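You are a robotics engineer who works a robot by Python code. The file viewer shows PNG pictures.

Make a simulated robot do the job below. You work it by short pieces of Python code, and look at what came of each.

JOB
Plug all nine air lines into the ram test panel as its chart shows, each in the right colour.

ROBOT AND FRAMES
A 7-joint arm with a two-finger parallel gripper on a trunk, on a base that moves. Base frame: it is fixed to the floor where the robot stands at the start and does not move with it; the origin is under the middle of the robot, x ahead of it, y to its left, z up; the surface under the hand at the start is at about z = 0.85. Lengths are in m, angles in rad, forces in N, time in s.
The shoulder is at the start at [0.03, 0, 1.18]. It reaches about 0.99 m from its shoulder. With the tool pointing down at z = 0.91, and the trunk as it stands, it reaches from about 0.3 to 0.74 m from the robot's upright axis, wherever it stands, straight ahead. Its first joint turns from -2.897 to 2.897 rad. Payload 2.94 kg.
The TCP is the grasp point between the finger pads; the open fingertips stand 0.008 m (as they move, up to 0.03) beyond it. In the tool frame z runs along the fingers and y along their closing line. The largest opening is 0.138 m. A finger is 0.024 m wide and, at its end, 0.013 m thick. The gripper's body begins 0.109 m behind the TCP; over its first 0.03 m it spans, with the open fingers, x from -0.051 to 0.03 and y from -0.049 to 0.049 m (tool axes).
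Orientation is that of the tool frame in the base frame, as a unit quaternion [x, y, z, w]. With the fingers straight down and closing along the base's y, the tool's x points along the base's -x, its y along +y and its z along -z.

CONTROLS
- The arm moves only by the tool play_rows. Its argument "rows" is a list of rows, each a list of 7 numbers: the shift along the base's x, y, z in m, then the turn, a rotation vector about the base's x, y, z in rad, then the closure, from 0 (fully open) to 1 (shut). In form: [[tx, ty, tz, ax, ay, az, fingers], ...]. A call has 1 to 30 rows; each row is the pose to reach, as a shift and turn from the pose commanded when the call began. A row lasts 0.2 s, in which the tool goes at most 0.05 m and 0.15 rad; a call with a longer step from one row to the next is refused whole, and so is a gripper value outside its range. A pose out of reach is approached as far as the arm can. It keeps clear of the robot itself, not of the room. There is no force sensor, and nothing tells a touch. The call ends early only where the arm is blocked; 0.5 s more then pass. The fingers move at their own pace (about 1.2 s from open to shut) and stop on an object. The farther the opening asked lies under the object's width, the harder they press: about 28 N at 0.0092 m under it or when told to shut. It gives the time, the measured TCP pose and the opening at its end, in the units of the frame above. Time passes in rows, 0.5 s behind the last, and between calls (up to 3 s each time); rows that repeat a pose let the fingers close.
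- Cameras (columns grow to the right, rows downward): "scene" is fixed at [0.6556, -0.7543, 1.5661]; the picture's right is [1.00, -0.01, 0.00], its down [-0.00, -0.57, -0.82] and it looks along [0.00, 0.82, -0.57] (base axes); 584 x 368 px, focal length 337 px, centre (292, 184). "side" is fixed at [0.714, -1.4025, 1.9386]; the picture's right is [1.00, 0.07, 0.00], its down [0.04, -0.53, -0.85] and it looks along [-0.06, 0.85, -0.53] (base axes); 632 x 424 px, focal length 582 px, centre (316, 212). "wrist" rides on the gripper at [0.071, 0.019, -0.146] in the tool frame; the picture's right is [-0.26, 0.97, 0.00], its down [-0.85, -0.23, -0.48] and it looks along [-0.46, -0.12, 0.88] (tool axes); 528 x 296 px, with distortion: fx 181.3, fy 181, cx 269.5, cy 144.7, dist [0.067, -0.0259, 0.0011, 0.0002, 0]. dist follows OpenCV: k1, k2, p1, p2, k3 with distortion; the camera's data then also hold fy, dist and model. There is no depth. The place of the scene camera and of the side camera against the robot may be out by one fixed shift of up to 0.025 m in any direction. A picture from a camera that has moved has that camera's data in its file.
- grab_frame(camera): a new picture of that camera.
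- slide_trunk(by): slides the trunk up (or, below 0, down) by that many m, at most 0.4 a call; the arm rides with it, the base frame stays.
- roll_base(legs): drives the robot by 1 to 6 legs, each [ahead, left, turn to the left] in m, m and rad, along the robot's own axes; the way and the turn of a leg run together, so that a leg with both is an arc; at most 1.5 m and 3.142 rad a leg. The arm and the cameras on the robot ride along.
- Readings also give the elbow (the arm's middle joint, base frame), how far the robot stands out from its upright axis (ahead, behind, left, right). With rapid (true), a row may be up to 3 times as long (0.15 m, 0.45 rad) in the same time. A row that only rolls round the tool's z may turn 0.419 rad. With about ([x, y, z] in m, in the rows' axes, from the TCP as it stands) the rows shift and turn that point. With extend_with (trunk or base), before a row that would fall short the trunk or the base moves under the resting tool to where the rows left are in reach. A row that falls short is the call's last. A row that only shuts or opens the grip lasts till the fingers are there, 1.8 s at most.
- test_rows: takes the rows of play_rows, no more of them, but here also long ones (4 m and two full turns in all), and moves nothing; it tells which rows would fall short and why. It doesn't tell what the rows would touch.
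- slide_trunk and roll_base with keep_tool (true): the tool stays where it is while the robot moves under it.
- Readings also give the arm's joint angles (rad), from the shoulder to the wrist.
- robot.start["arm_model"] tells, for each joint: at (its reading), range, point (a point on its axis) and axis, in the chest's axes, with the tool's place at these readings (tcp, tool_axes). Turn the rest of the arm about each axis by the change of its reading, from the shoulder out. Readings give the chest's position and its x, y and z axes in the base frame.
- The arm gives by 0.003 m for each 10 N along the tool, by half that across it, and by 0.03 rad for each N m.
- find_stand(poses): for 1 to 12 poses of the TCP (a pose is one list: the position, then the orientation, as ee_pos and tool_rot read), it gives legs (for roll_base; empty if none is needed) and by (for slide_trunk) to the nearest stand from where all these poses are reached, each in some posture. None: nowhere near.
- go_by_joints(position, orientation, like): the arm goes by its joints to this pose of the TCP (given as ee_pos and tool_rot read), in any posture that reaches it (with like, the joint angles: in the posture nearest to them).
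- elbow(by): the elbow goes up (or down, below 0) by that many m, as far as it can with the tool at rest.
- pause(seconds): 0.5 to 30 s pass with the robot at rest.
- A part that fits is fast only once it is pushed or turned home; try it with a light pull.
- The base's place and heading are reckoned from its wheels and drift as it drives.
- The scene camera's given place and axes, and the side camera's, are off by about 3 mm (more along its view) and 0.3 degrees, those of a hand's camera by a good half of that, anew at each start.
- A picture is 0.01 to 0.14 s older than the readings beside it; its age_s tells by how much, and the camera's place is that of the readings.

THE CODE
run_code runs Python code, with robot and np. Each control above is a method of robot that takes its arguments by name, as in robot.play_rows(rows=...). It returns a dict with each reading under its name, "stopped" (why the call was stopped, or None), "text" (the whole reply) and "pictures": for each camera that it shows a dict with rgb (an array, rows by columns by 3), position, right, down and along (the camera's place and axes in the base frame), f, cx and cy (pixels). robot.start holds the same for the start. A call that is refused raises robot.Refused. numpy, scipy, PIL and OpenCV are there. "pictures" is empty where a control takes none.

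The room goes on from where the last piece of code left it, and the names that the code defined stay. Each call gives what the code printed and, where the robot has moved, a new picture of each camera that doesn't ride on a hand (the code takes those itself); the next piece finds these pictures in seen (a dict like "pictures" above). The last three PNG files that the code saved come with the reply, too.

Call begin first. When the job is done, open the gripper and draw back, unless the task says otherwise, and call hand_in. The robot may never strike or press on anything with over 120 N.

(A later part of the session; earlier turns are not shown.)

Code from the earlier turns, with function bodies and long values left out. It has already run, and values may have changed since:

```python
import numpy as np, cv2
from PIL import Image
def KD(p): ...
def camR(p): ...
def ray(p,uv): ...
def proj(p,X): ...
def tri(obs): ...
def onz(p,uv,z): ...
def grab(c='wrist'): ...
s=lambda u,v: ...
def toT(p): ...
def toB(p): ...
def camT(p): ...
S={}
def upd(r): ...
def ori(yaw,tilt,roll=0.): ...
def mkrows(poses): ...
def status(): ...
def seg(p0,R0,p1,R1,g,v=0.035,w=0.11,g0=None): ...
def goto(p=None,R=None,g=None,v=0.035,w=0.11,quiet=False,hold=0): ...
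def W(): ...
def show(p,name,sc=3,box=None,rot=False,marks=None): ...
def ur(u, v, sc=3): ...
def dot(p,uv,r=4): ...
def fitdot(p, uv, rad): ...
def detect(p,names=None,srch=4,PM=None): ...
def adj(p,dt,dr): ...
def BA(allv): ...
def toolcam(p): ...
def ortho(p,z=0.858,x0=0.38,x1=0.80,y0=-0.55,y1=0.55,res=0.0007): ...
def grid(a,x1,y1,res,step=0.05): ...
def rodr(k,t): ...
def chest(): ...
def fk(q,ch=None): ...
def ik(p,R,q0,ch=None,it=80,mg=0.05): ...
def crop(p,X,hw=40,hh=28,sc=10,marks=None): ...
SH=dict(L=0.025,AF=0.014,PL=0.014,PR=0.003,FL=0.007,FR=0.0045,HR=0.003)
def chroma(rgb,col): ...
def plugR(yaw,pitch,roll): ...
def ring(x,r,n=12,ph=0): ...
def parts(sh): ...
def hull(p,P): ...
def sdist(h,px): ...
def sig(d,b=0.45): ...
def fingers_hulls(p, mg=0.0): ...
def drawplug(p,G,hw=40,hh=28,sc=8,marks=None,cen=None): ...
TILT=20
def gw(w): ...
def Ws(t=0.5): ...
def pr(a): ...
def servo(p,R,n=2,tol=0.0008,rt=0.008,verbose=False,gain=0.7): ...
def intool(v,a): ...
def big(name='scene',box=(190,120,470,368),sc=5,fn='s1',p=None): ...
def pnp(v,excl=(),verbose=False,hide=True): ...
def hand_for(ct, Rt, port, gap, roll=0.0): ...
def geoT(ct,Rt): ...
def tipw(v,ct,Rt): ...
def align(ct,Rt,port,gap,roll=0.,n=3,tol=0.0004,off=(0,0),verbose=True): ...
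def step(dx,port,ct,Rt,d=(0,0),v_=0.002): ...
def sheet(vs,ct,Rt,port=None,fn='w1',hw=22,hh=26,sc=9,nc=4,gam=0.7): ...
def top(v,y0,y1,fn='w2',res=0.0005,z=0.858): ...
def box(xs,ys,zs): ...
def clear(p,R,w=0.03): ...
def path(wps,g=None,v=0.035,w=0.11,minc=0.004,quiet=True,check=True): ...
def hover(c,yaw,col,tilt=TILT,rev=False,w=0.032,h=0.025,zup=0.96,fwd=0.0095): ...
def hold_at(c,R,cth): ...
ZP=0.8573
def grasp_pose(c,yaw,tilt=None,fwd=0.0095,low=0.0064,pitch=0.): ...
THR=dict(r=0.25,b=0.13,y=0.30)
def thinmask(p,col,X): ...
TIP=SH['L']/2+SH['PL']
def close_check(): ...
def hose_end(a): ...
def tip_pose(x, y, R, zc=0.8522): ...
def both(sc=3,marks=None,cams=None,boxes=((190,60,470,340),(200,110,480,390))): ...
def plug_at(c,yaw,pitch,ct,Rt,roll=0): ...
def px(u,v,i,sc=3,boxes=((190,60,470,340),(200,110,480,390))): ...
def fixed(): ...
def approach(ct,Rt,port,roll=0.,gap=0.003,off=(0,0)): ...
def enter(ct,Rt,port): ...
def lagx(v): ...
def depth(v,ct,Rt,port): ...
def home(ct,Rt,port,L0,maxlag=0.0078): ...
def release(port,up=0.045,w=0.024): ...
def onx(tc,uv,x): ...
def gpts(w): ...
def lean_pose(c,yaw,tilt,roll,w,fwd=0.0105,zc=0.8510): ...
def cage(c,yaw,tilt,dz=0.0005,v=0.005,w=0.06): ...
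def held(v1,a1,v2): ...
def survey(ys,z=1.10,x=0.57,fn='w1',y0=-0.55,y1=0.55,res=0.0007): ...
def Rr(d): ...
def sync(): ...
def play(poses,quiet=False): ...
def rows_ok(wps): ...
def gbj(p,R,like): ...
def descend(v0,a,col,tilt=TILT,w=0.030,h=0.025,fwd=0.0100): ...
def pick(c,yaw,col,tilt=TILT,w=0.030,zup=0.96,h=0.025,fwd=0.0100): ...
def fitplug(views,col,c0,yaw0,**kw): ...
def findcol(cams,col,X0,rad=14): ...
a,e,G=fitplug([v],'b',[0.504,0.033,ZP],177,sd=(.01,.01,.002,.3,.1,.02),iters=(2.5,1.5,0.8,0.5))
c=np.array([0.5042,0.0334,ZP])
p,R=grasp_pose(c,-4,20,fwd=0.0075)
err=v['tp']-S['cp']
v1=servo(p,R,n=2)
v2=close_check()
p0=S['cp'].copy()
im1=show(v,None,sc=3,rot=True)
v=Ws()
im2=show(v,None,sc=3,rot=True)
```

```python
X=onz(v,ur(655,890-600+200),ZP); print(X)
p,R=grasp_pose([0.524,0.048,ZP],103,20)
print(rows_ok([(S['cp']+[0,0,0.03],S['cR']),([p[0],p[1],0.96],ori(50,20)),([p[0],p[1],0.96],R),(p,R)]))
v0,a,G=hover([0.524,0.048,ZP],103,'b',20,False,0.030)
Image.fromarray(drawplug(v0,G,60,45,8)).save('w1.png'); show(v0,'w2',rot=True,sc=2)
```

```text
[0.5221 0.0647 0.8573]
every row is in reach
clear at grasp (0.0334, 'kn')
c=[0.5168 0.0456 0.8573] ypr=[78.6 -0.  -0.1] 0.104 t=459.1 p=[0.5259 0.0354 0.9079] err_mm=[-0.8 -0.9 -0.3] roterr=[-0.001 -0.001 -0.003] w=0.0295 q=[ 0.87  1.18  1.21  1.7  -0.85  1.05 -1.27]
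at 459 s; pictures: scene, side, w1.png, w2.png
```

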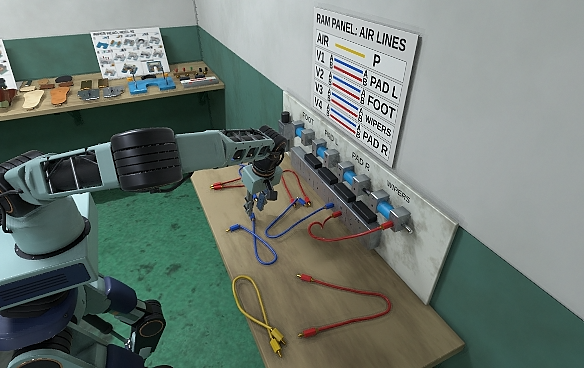

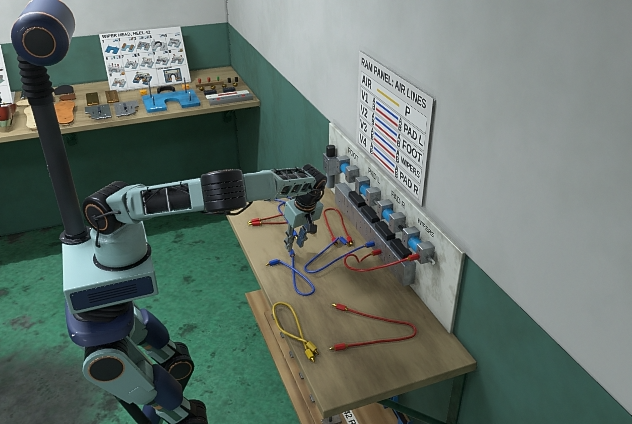

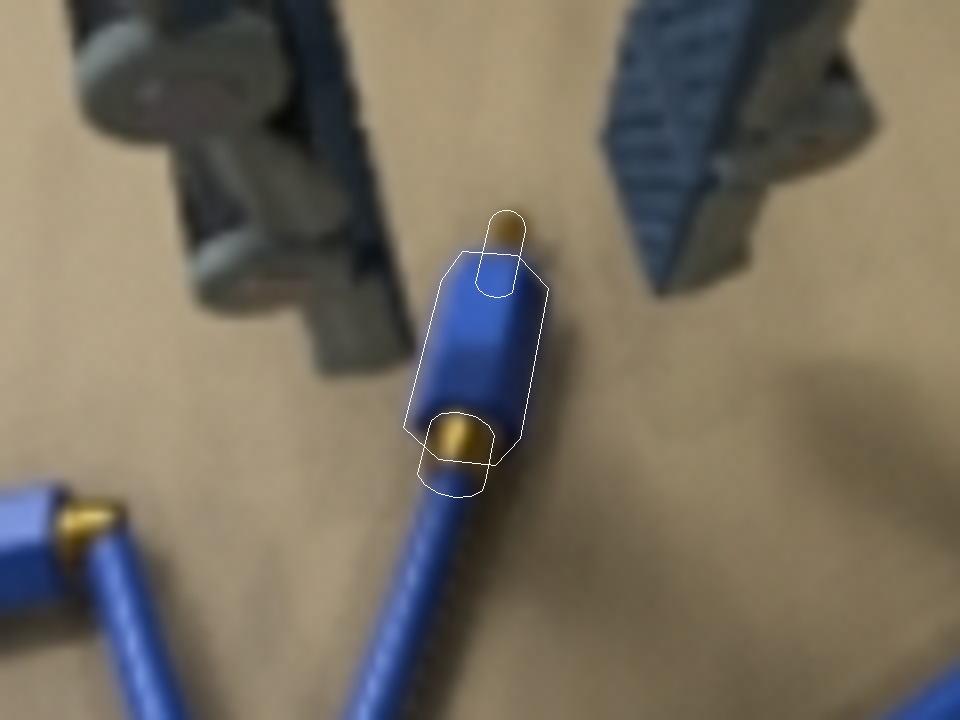

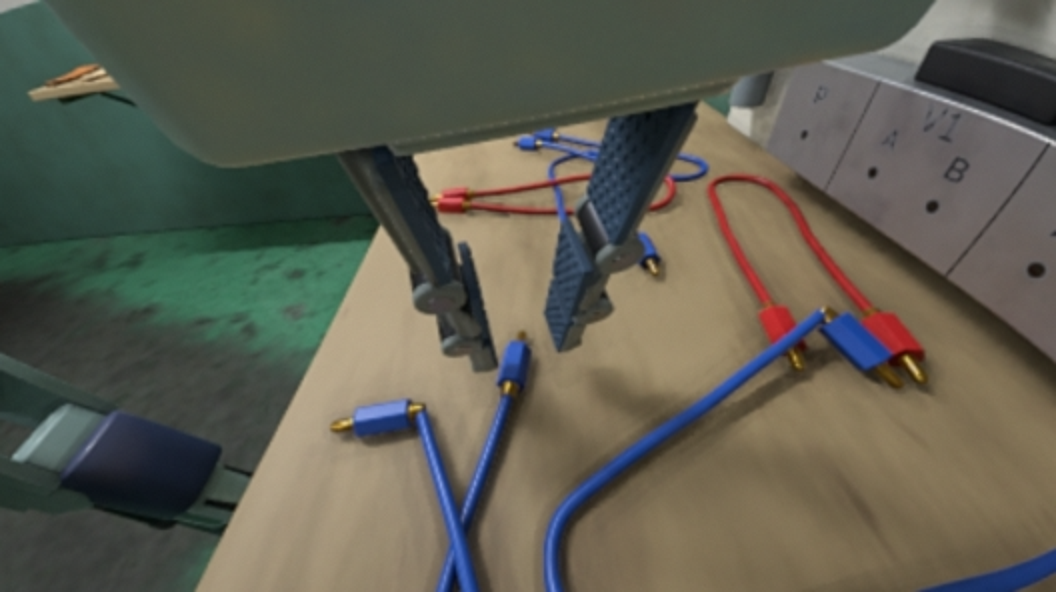

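```python
ct,Rt,vs=pick([0.5172,0.0458,ZP],79,'b',tilt=20,zup=0.91)
print(ct); sheet(vs[1:],ct,Rt,hw=30,hh=34)
```

```text
clear at grasp (0.0334, 'kn')
c=[0.5169 0.0468 0.8573] ypr=[78.  -0.   0.1] 0.096 t=461.3 p=[0.5154 0.0343 0.9096] err_mm=[ 0.4 -0.2  1.4] roterr=[-0.003 -0.    -0.005] w=0.0295 q=[ 0.93  1.04  1.13  1.89 -0.83  0.78 -0.84]
low c=[0.5172 0.045  0.8573] ypr=[79.2 -0.   0.1] 0.084 corner z 0.8515 [-0.0011 -0.0009  0.0287]
closed t=466.7 p=[0.5152 0.0356 0.8832] err_mm=[ 2.2 -0.2  0.7] roterr=[-0.004 -0.004  0.003] w=0.0162 q=[ 0.91  1.07  1.09  1.9  -0.88  0.73 -0.81]
[-0.0011  0.0008  0.0287]
at 467 s; pictures: scene, side, w1.png
```

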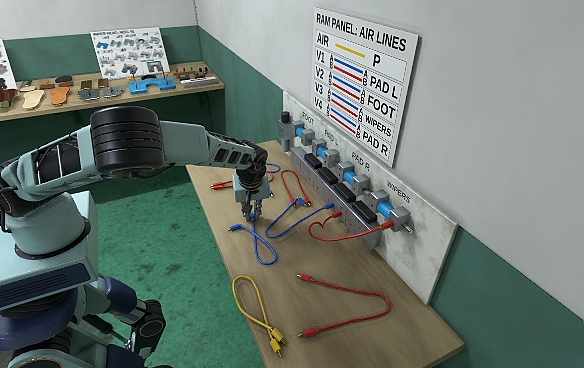

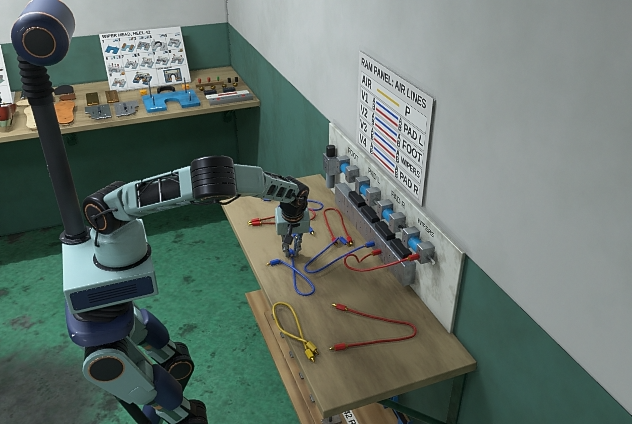

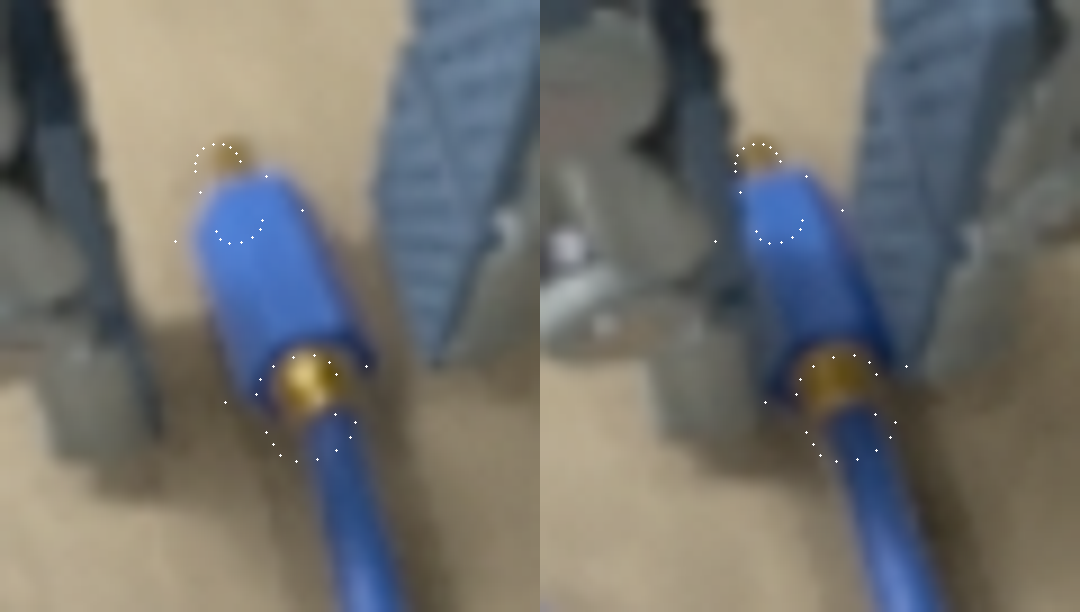

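```python
w1=[plug_at([0.517,0.042,0.90],79,0,ct,Rt),plug_at([0.53,0.0,1.0],60,5,ct,Rt),plug_at([0.57,-0.04,1.10],30,15,ct,Rt)]
w2=[plug_at([0.60,-0.06,1.2],10,35,ct,Rt),plug_at([0.62,-0.07,1.31],0,60,ct,Rt)]
print(rows_ok(w1+w2))
path(w1,v=0.02,w=0.09); print(status())
Image.fromarray(both(3)).save('s1.png')
```

```text
every row is in reach
t=470.4 p=[ 0.557  -0.0488  1.125 ] err_mm=[1.6 0.5 2.1] roterr=[-0.003  0.001  0.002] w=0.0162 q=[ 1.43  0.62  1.47  1.96 -0.45  0.62 -0.37]
at 471 s; pictures: scene, side, s1.png
```

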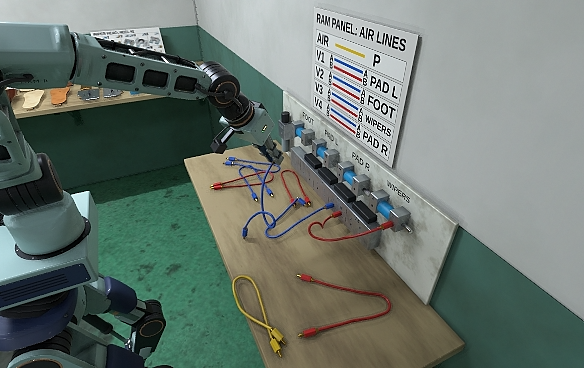

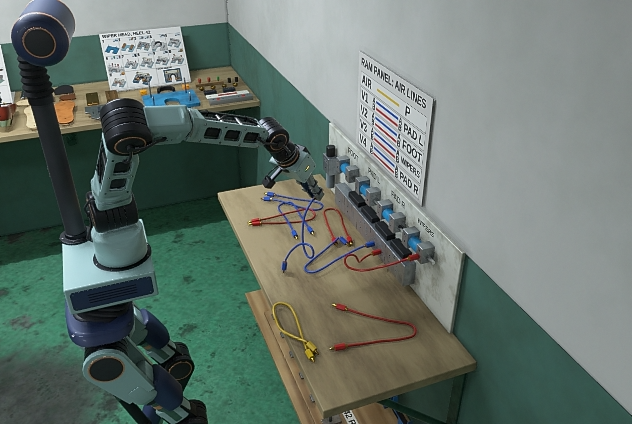

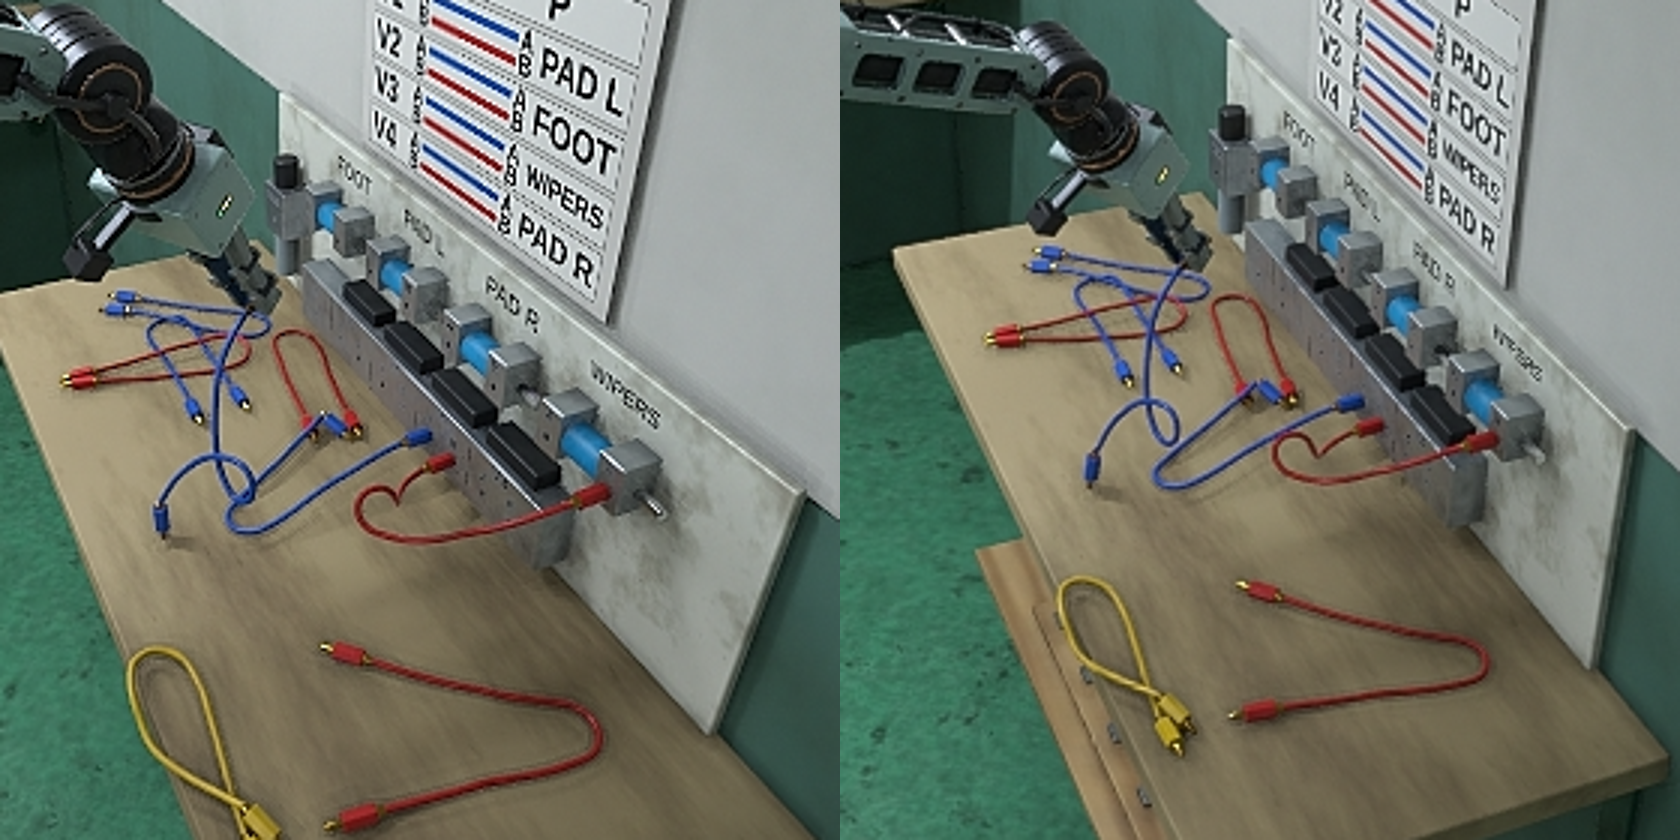

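```python
path(w2[:1],v=0.02,w=0.09); print(status()); cams=fixed(); B2=((170,60,400,290),(220,110,450,340))
i1=both(3,None,cams,B2)
v=Ws(); show(v,'w1',rot=True,sc=2)
Image.fromarray(i1).save('s1.png')
```

```text
t=473.7 p=[ 0.5783 -0.0638  1.2149] err_mm=[ 1.9  1.1 -0.7] roterr=[ 0.002  0.004 -0.006] w=0.0162 q=[ 1.83  0.39  1.76  2.13 -0.31  0.18 -0.12]
at 475 s; pictures: scene, side, w1.png, s1.png
```

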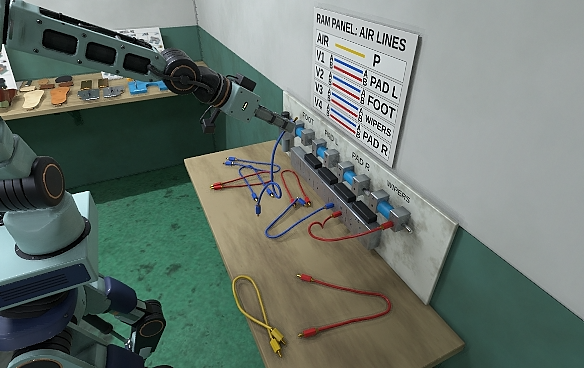

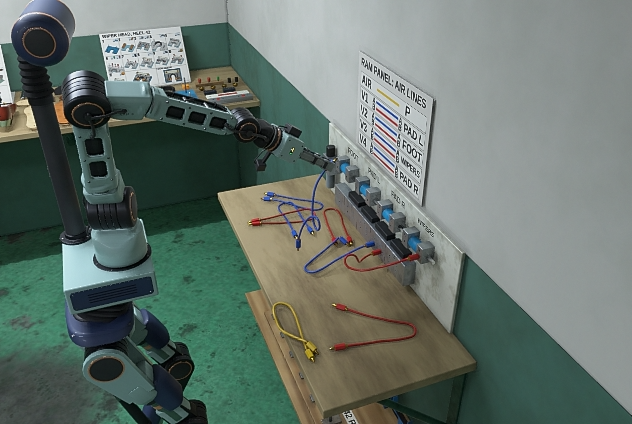

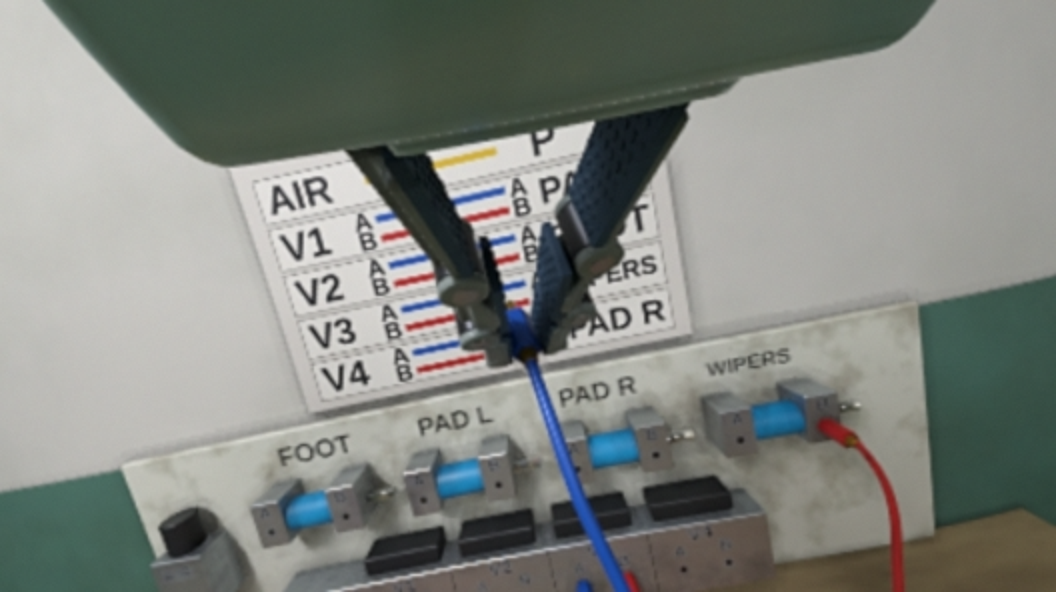

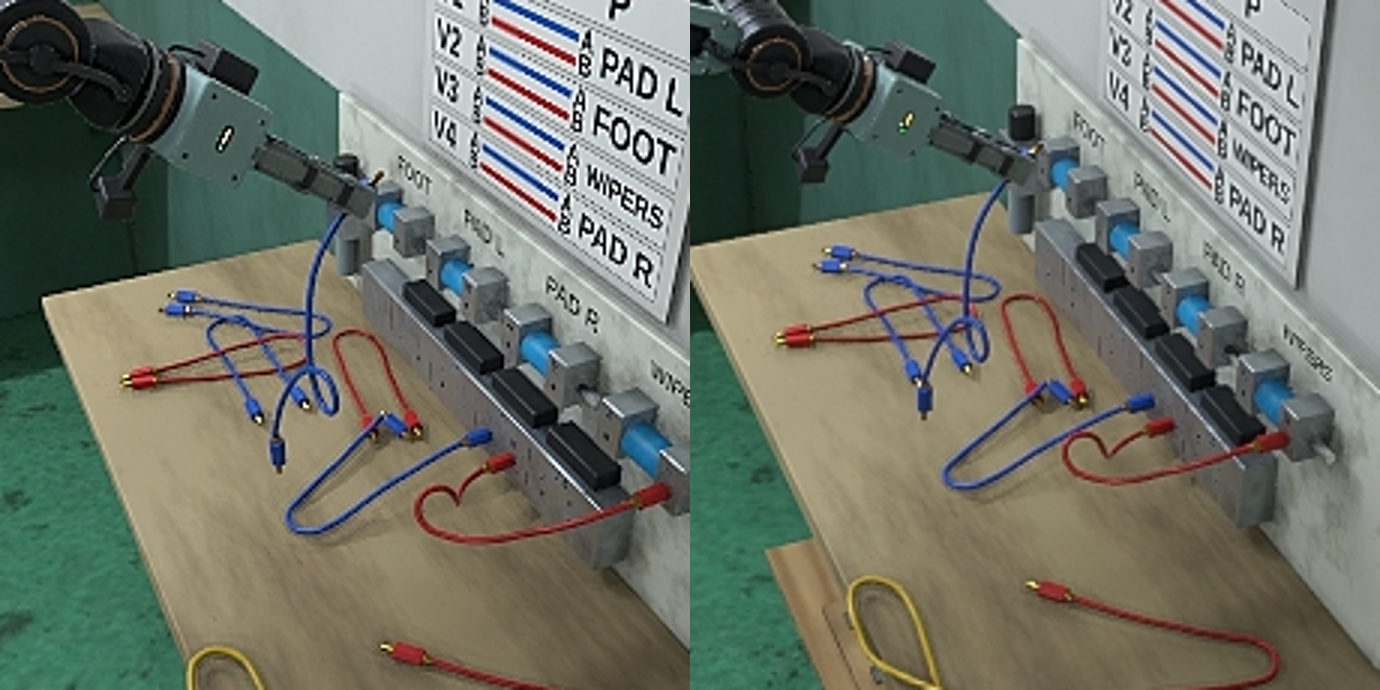

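```python
camsA=cams; cA=np.array([0.60,-0.06,1.2])
w=[plug_at([0.56,-0.10,1.2],40,35,ct,Rt),plug_at([0.52,-0.12,1.2],75,35,ct,Rt)]
print(rows_ok(w))
path(w,v=0.015,w=0.07); upd(robot.pause(seconds=2)); camsB=fixed(); print(status())
Image.fromarray(np.hstack([show(camsA[0],None,sc=6,box=(220,100,330,250)),show(camsB[0],None,sc=6,box=(190,100,300,250))])).save('s1.png')
Image.fromarray(np.hstack([show(camsA[1],None,sc=6,box=(260,140,370,290)),show(camsB[1],None,sc=6,box=(230,140,340,290))])).save('s2.png')
```

```text
every row is in reach
t=481.6 p=[ 0.5159 -0.1434  1.2162] err_mm=[1.4 0.1 0.6] roterr=[ 0.    -0.003 -0.002] w=0.0162 q=[ 1.4   1.28  1.79  1.35 -0.41  1.5  -1.19]
at 482 s; pictures: scene, side, s1.png, s2.png
```

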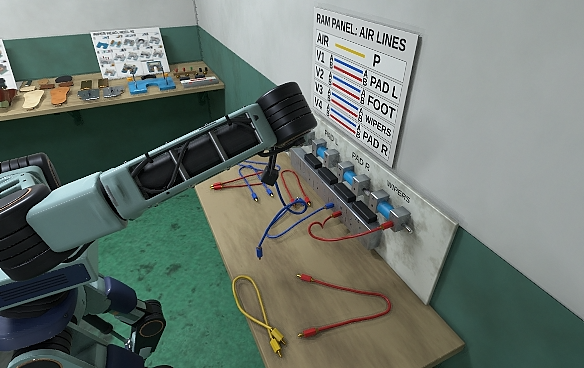

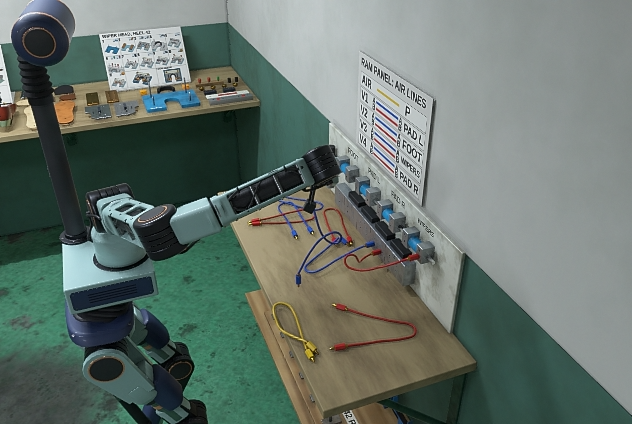

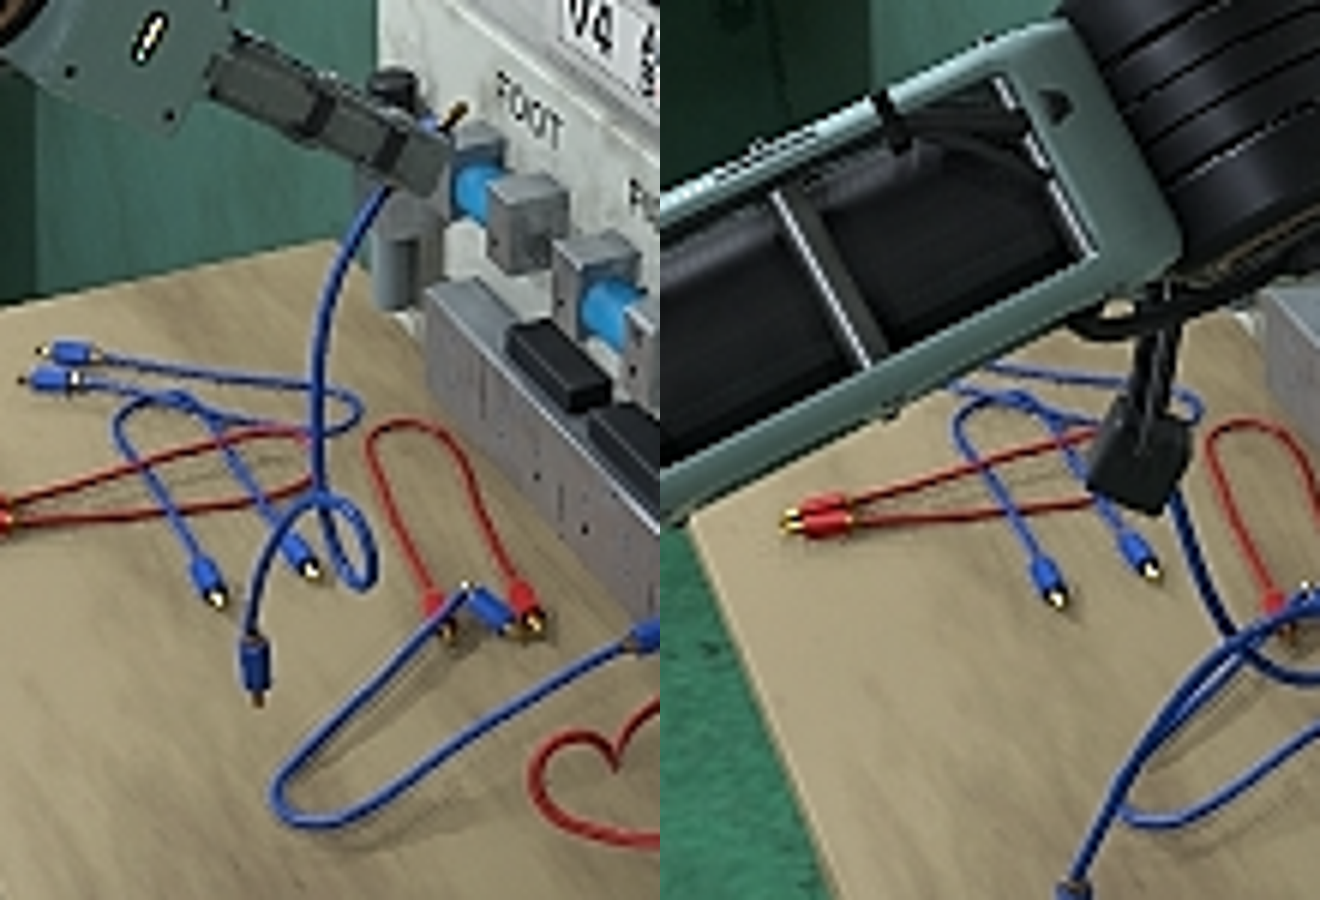

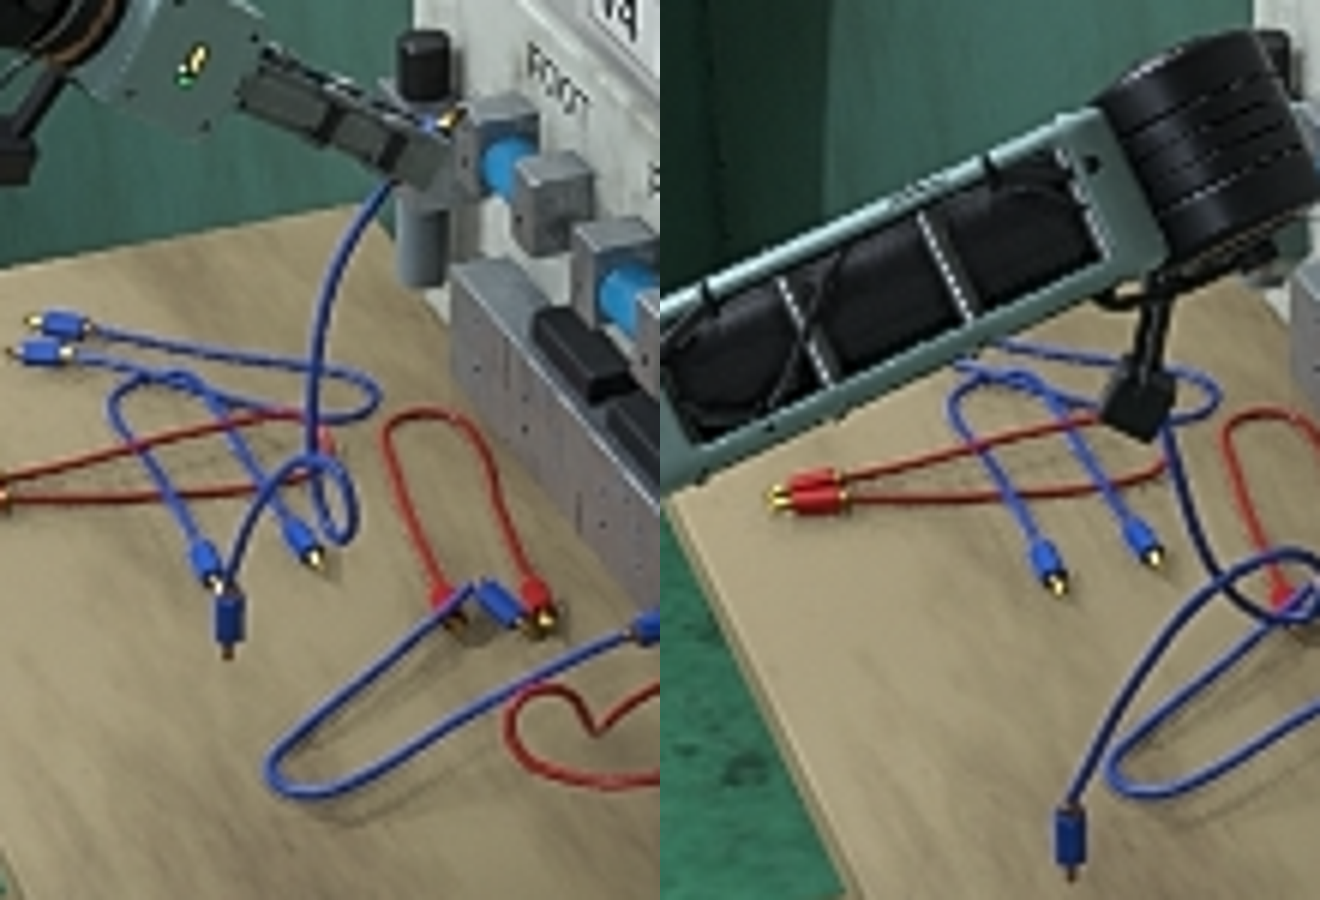

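```python
w=[plug_at([0.57,-0.10,1.2],35,35,ct,Rt),plug_at([0.61,-0.08,1.24],0,45,ct,Rt),plug_at([0.63,-0.08,1.31],0,70,ct,Rt),plug_at([0.63,-0.08,1.31],0,70,ct,Rt,roll=30)]
print(rows_ok(w))
path(w,v=0.02,w=0.09); upd(robot.pause(seconds=1.5)); print(status())
B2=((170,40,400,290),(220,90,450,340)); Image.fromarray(both(3,None,None,B2)).save('s1.png')
```

```text
every row is in reach
t=489.2 p=[ 0.6023 -0.0803  1.3083] err_mm=[ 1.  -0.1 -0.4] roterr=[ 0.001  0.001 -0.004] w=0.0162 q=[ 1.87  0.22  1.71  2.33 -0.22 -0.7   0.48]
at 490 s; pictures: scene, side, s1.png
```

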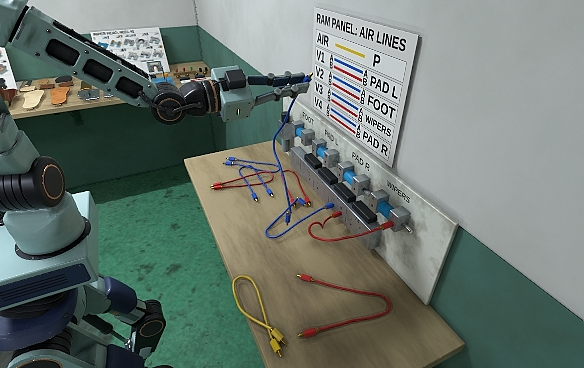

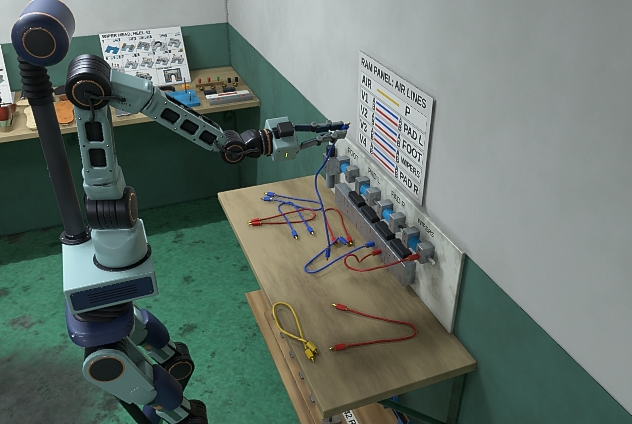

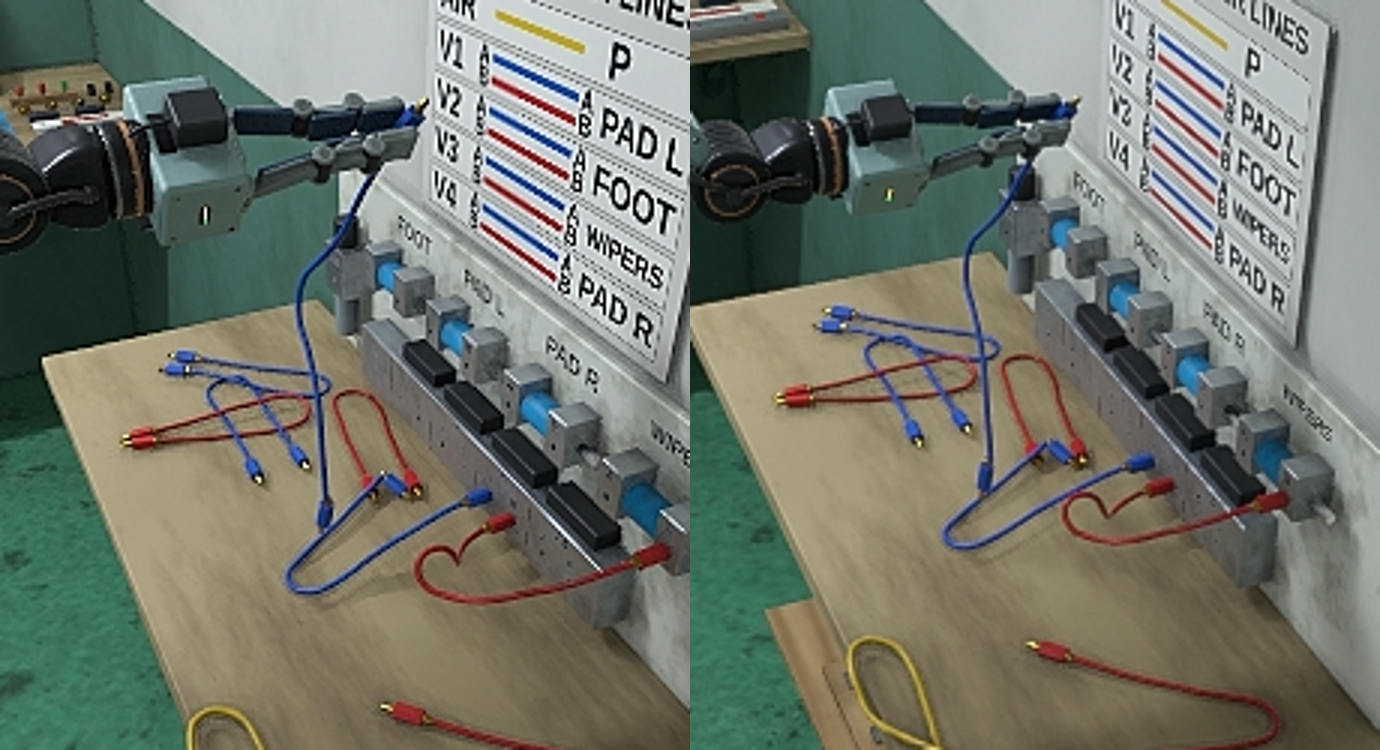

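```python
w=[plug_at([0.63,-0.08,1.36],0,65,ct,Rt),plug_at([0.65,-0.10,1.42],0,65,ct,Rt)]
w2=[plug_at([0.745,-0.195,1.42],0,65,ct,Rt),plug_at([0.745,-0.195,1.31],0,65,ct,Rt),plug_at([0.715,-0.19,1.22],0,50,ct,Rt),plug_at([0.70,-0.17,1.13],0,20,ct,Rt),plug_at([0.70,-0.156,1.0],0,0,ct,Rt)]
print(rows_ok(w+w2))
path(w,v=0.02,w=0.09); path(w2[:1],v=0.008); upd(robot.pause(seconds=3)); print(status())
B2=((220,20,450,290),(250,70,480,340)); cams=fixed(); Image.fromarray(both(3,[[0.70,-0.235,z] for z in (0.857,0.9,0.95,1.0,1.05)],cams,B2)).save('s1.png')
```

```text
every row is in reach
t=502.3 p=[ 0.716  -0.1945  1.4214] err_mm=[-0.4  1.3 -0. ] roterr=[ 0.001 -0.004 -0.001] w=0.0162 q=[ 1.4   0.52  1.34  1.61 -0.49 -0.07 -0.02]
at 503 s; pictures: scene, side, s1.png
```

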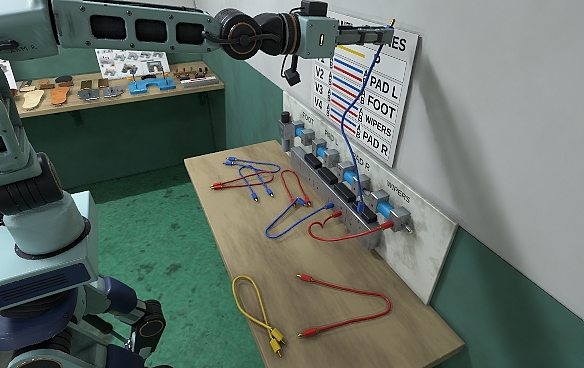

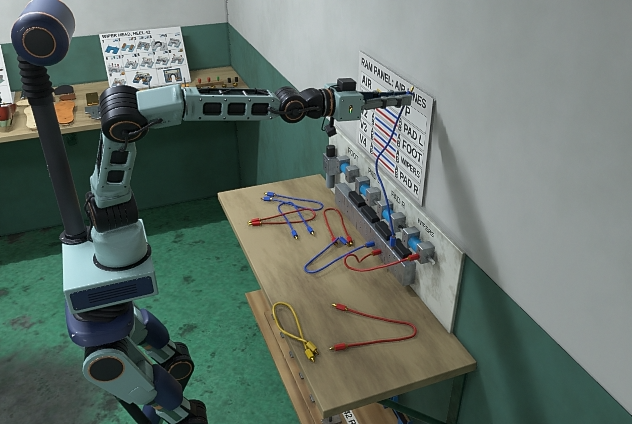

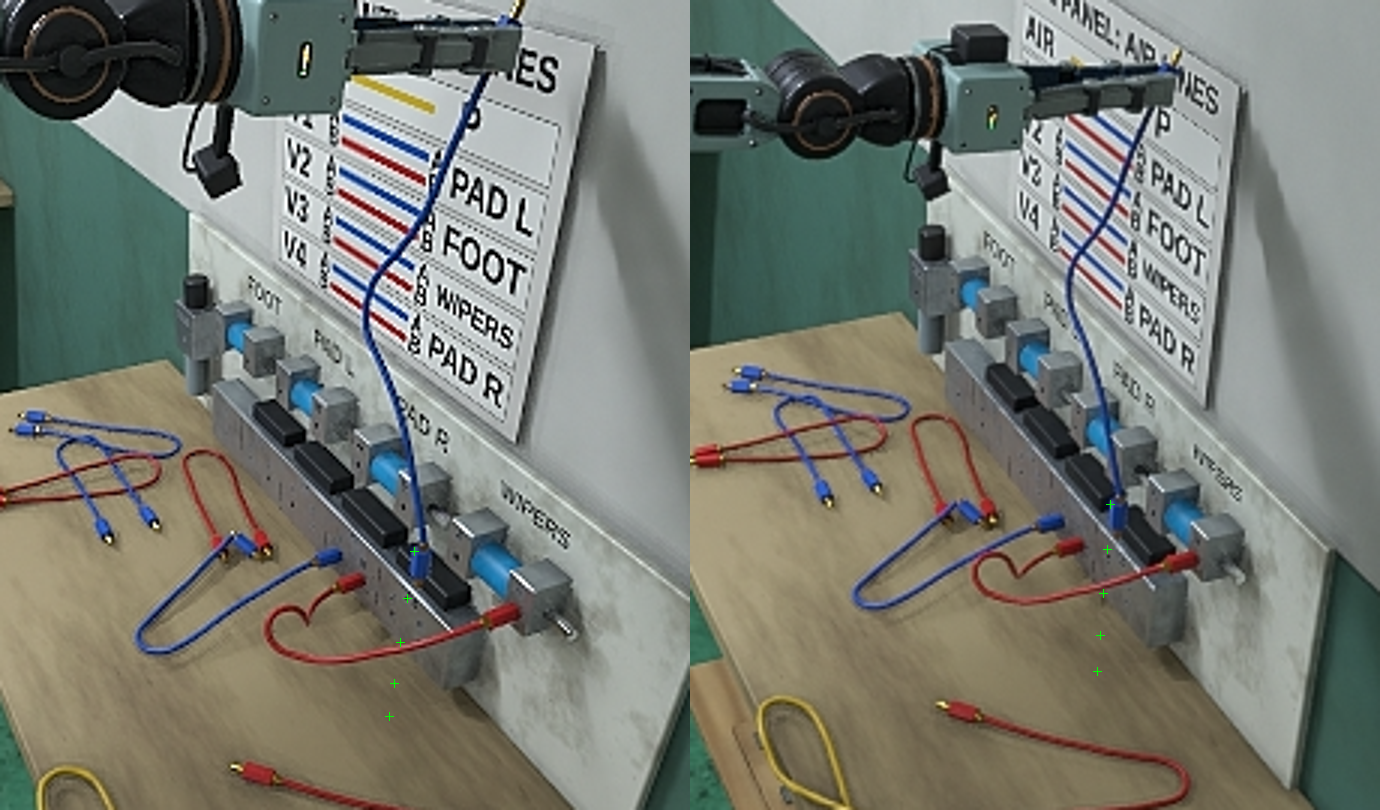

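```python
path([plug_at([0.745,-0.195,1.275],0,65,ct,Rt)],v=0.012); upd(robot.pause(seconds=1))
B2=((230,90,440,300),(260,130,470,340)); i1=both(3,None,None,B2)
path([plug_at([0.715,-0.195,1.22],0,50,ct,Rt),plug_at([0.70,-0.19,1.13],0,20,ct,Rt)],v=0.012,w=0.07); upd(robot.pause(seconds=1)); print(status())
i2=both(3,None,None,B2); Image.fromarray(np.vstack([i1,i2])).save('s1.png'); v=Ws(); show(v,'w1',rot=True,sc=2)
```

```text
t=510.8 p=[ 0.6815 -0.1915  1.1506] err_mm=[ 0.7 -0.7 -0.7] roterr=[ 0.001 -0.005 -0.002] w=0.0162 q=[ 1.02  0.58  0.91  1.57 -0.46  0.52 -0.03]
at 511 s; pictures: scene, side, s1.png, w1.png
```

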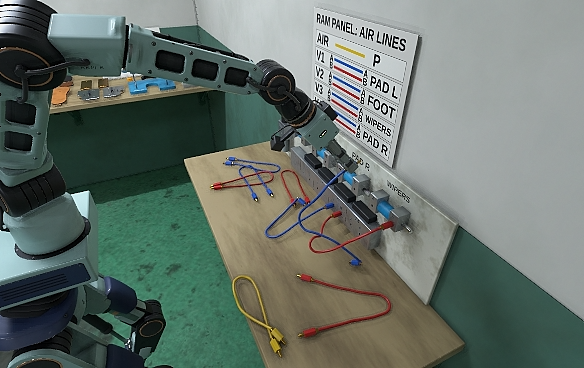

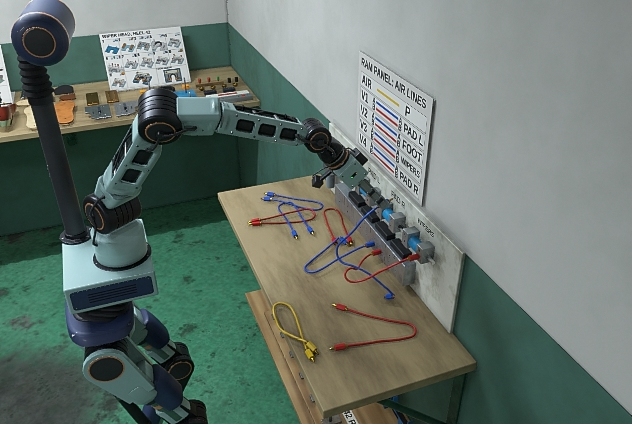

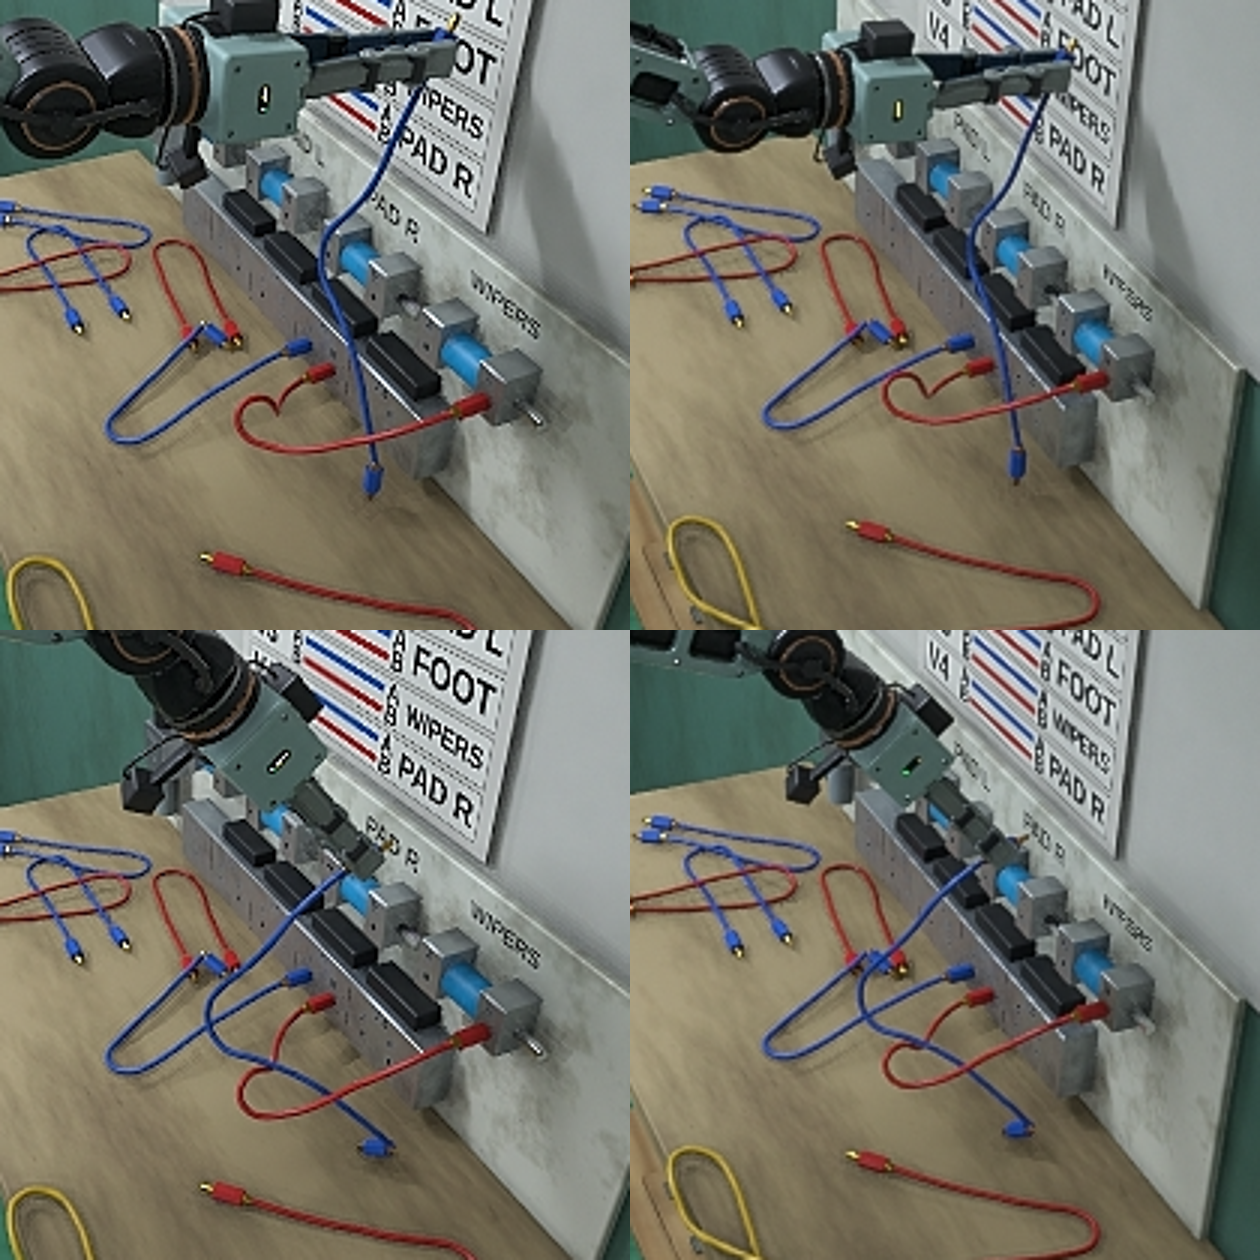

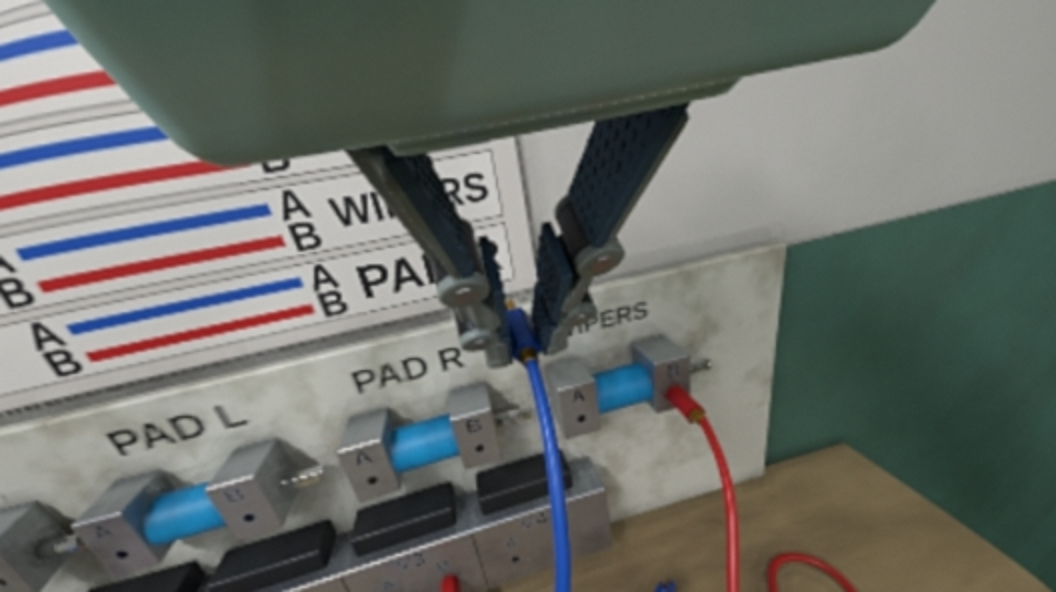

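```python
cams=fixed()
print(onz(cams[0],px(375,1150-630,0,3,B2) if False else (230+375/3,90+(1150-630)/3),ZP),onz(cams[0],(230+391/3,90+(1146-630)/3),ZP))
path([plug_at([0.70,-0.165,1.0],0,0,ct,Rt),plug_at([0.712,-0.156,0.93],0,0,ct,Rt)],v=0.012,w=0.07); upd(robot.pause(seconds=1)); print(status())
B3=((250,160,420,300),(290,200,460,340)); Image.fromarray(both(4,None,None,B3)).save('s1.png'); v=Ws(); show(v,'w1',rot=True,sc=3)
```

```text
[ 0.7041 -0.2566  0.8573] [ 0.72   -0.2588  0.8573]
t=516.2 p=[ 0.703  -0.1562  0.9563] err_mm=[ 1.8  0.6 -0.3] roterr=[-0.002  0.003 -0.006] w=0.0162 q=[ 0.63  0.93  0.64  1.32 -0.62  0.74  0.12]
at 517 s; pictures: scene, side, s1.png, w1.png
```

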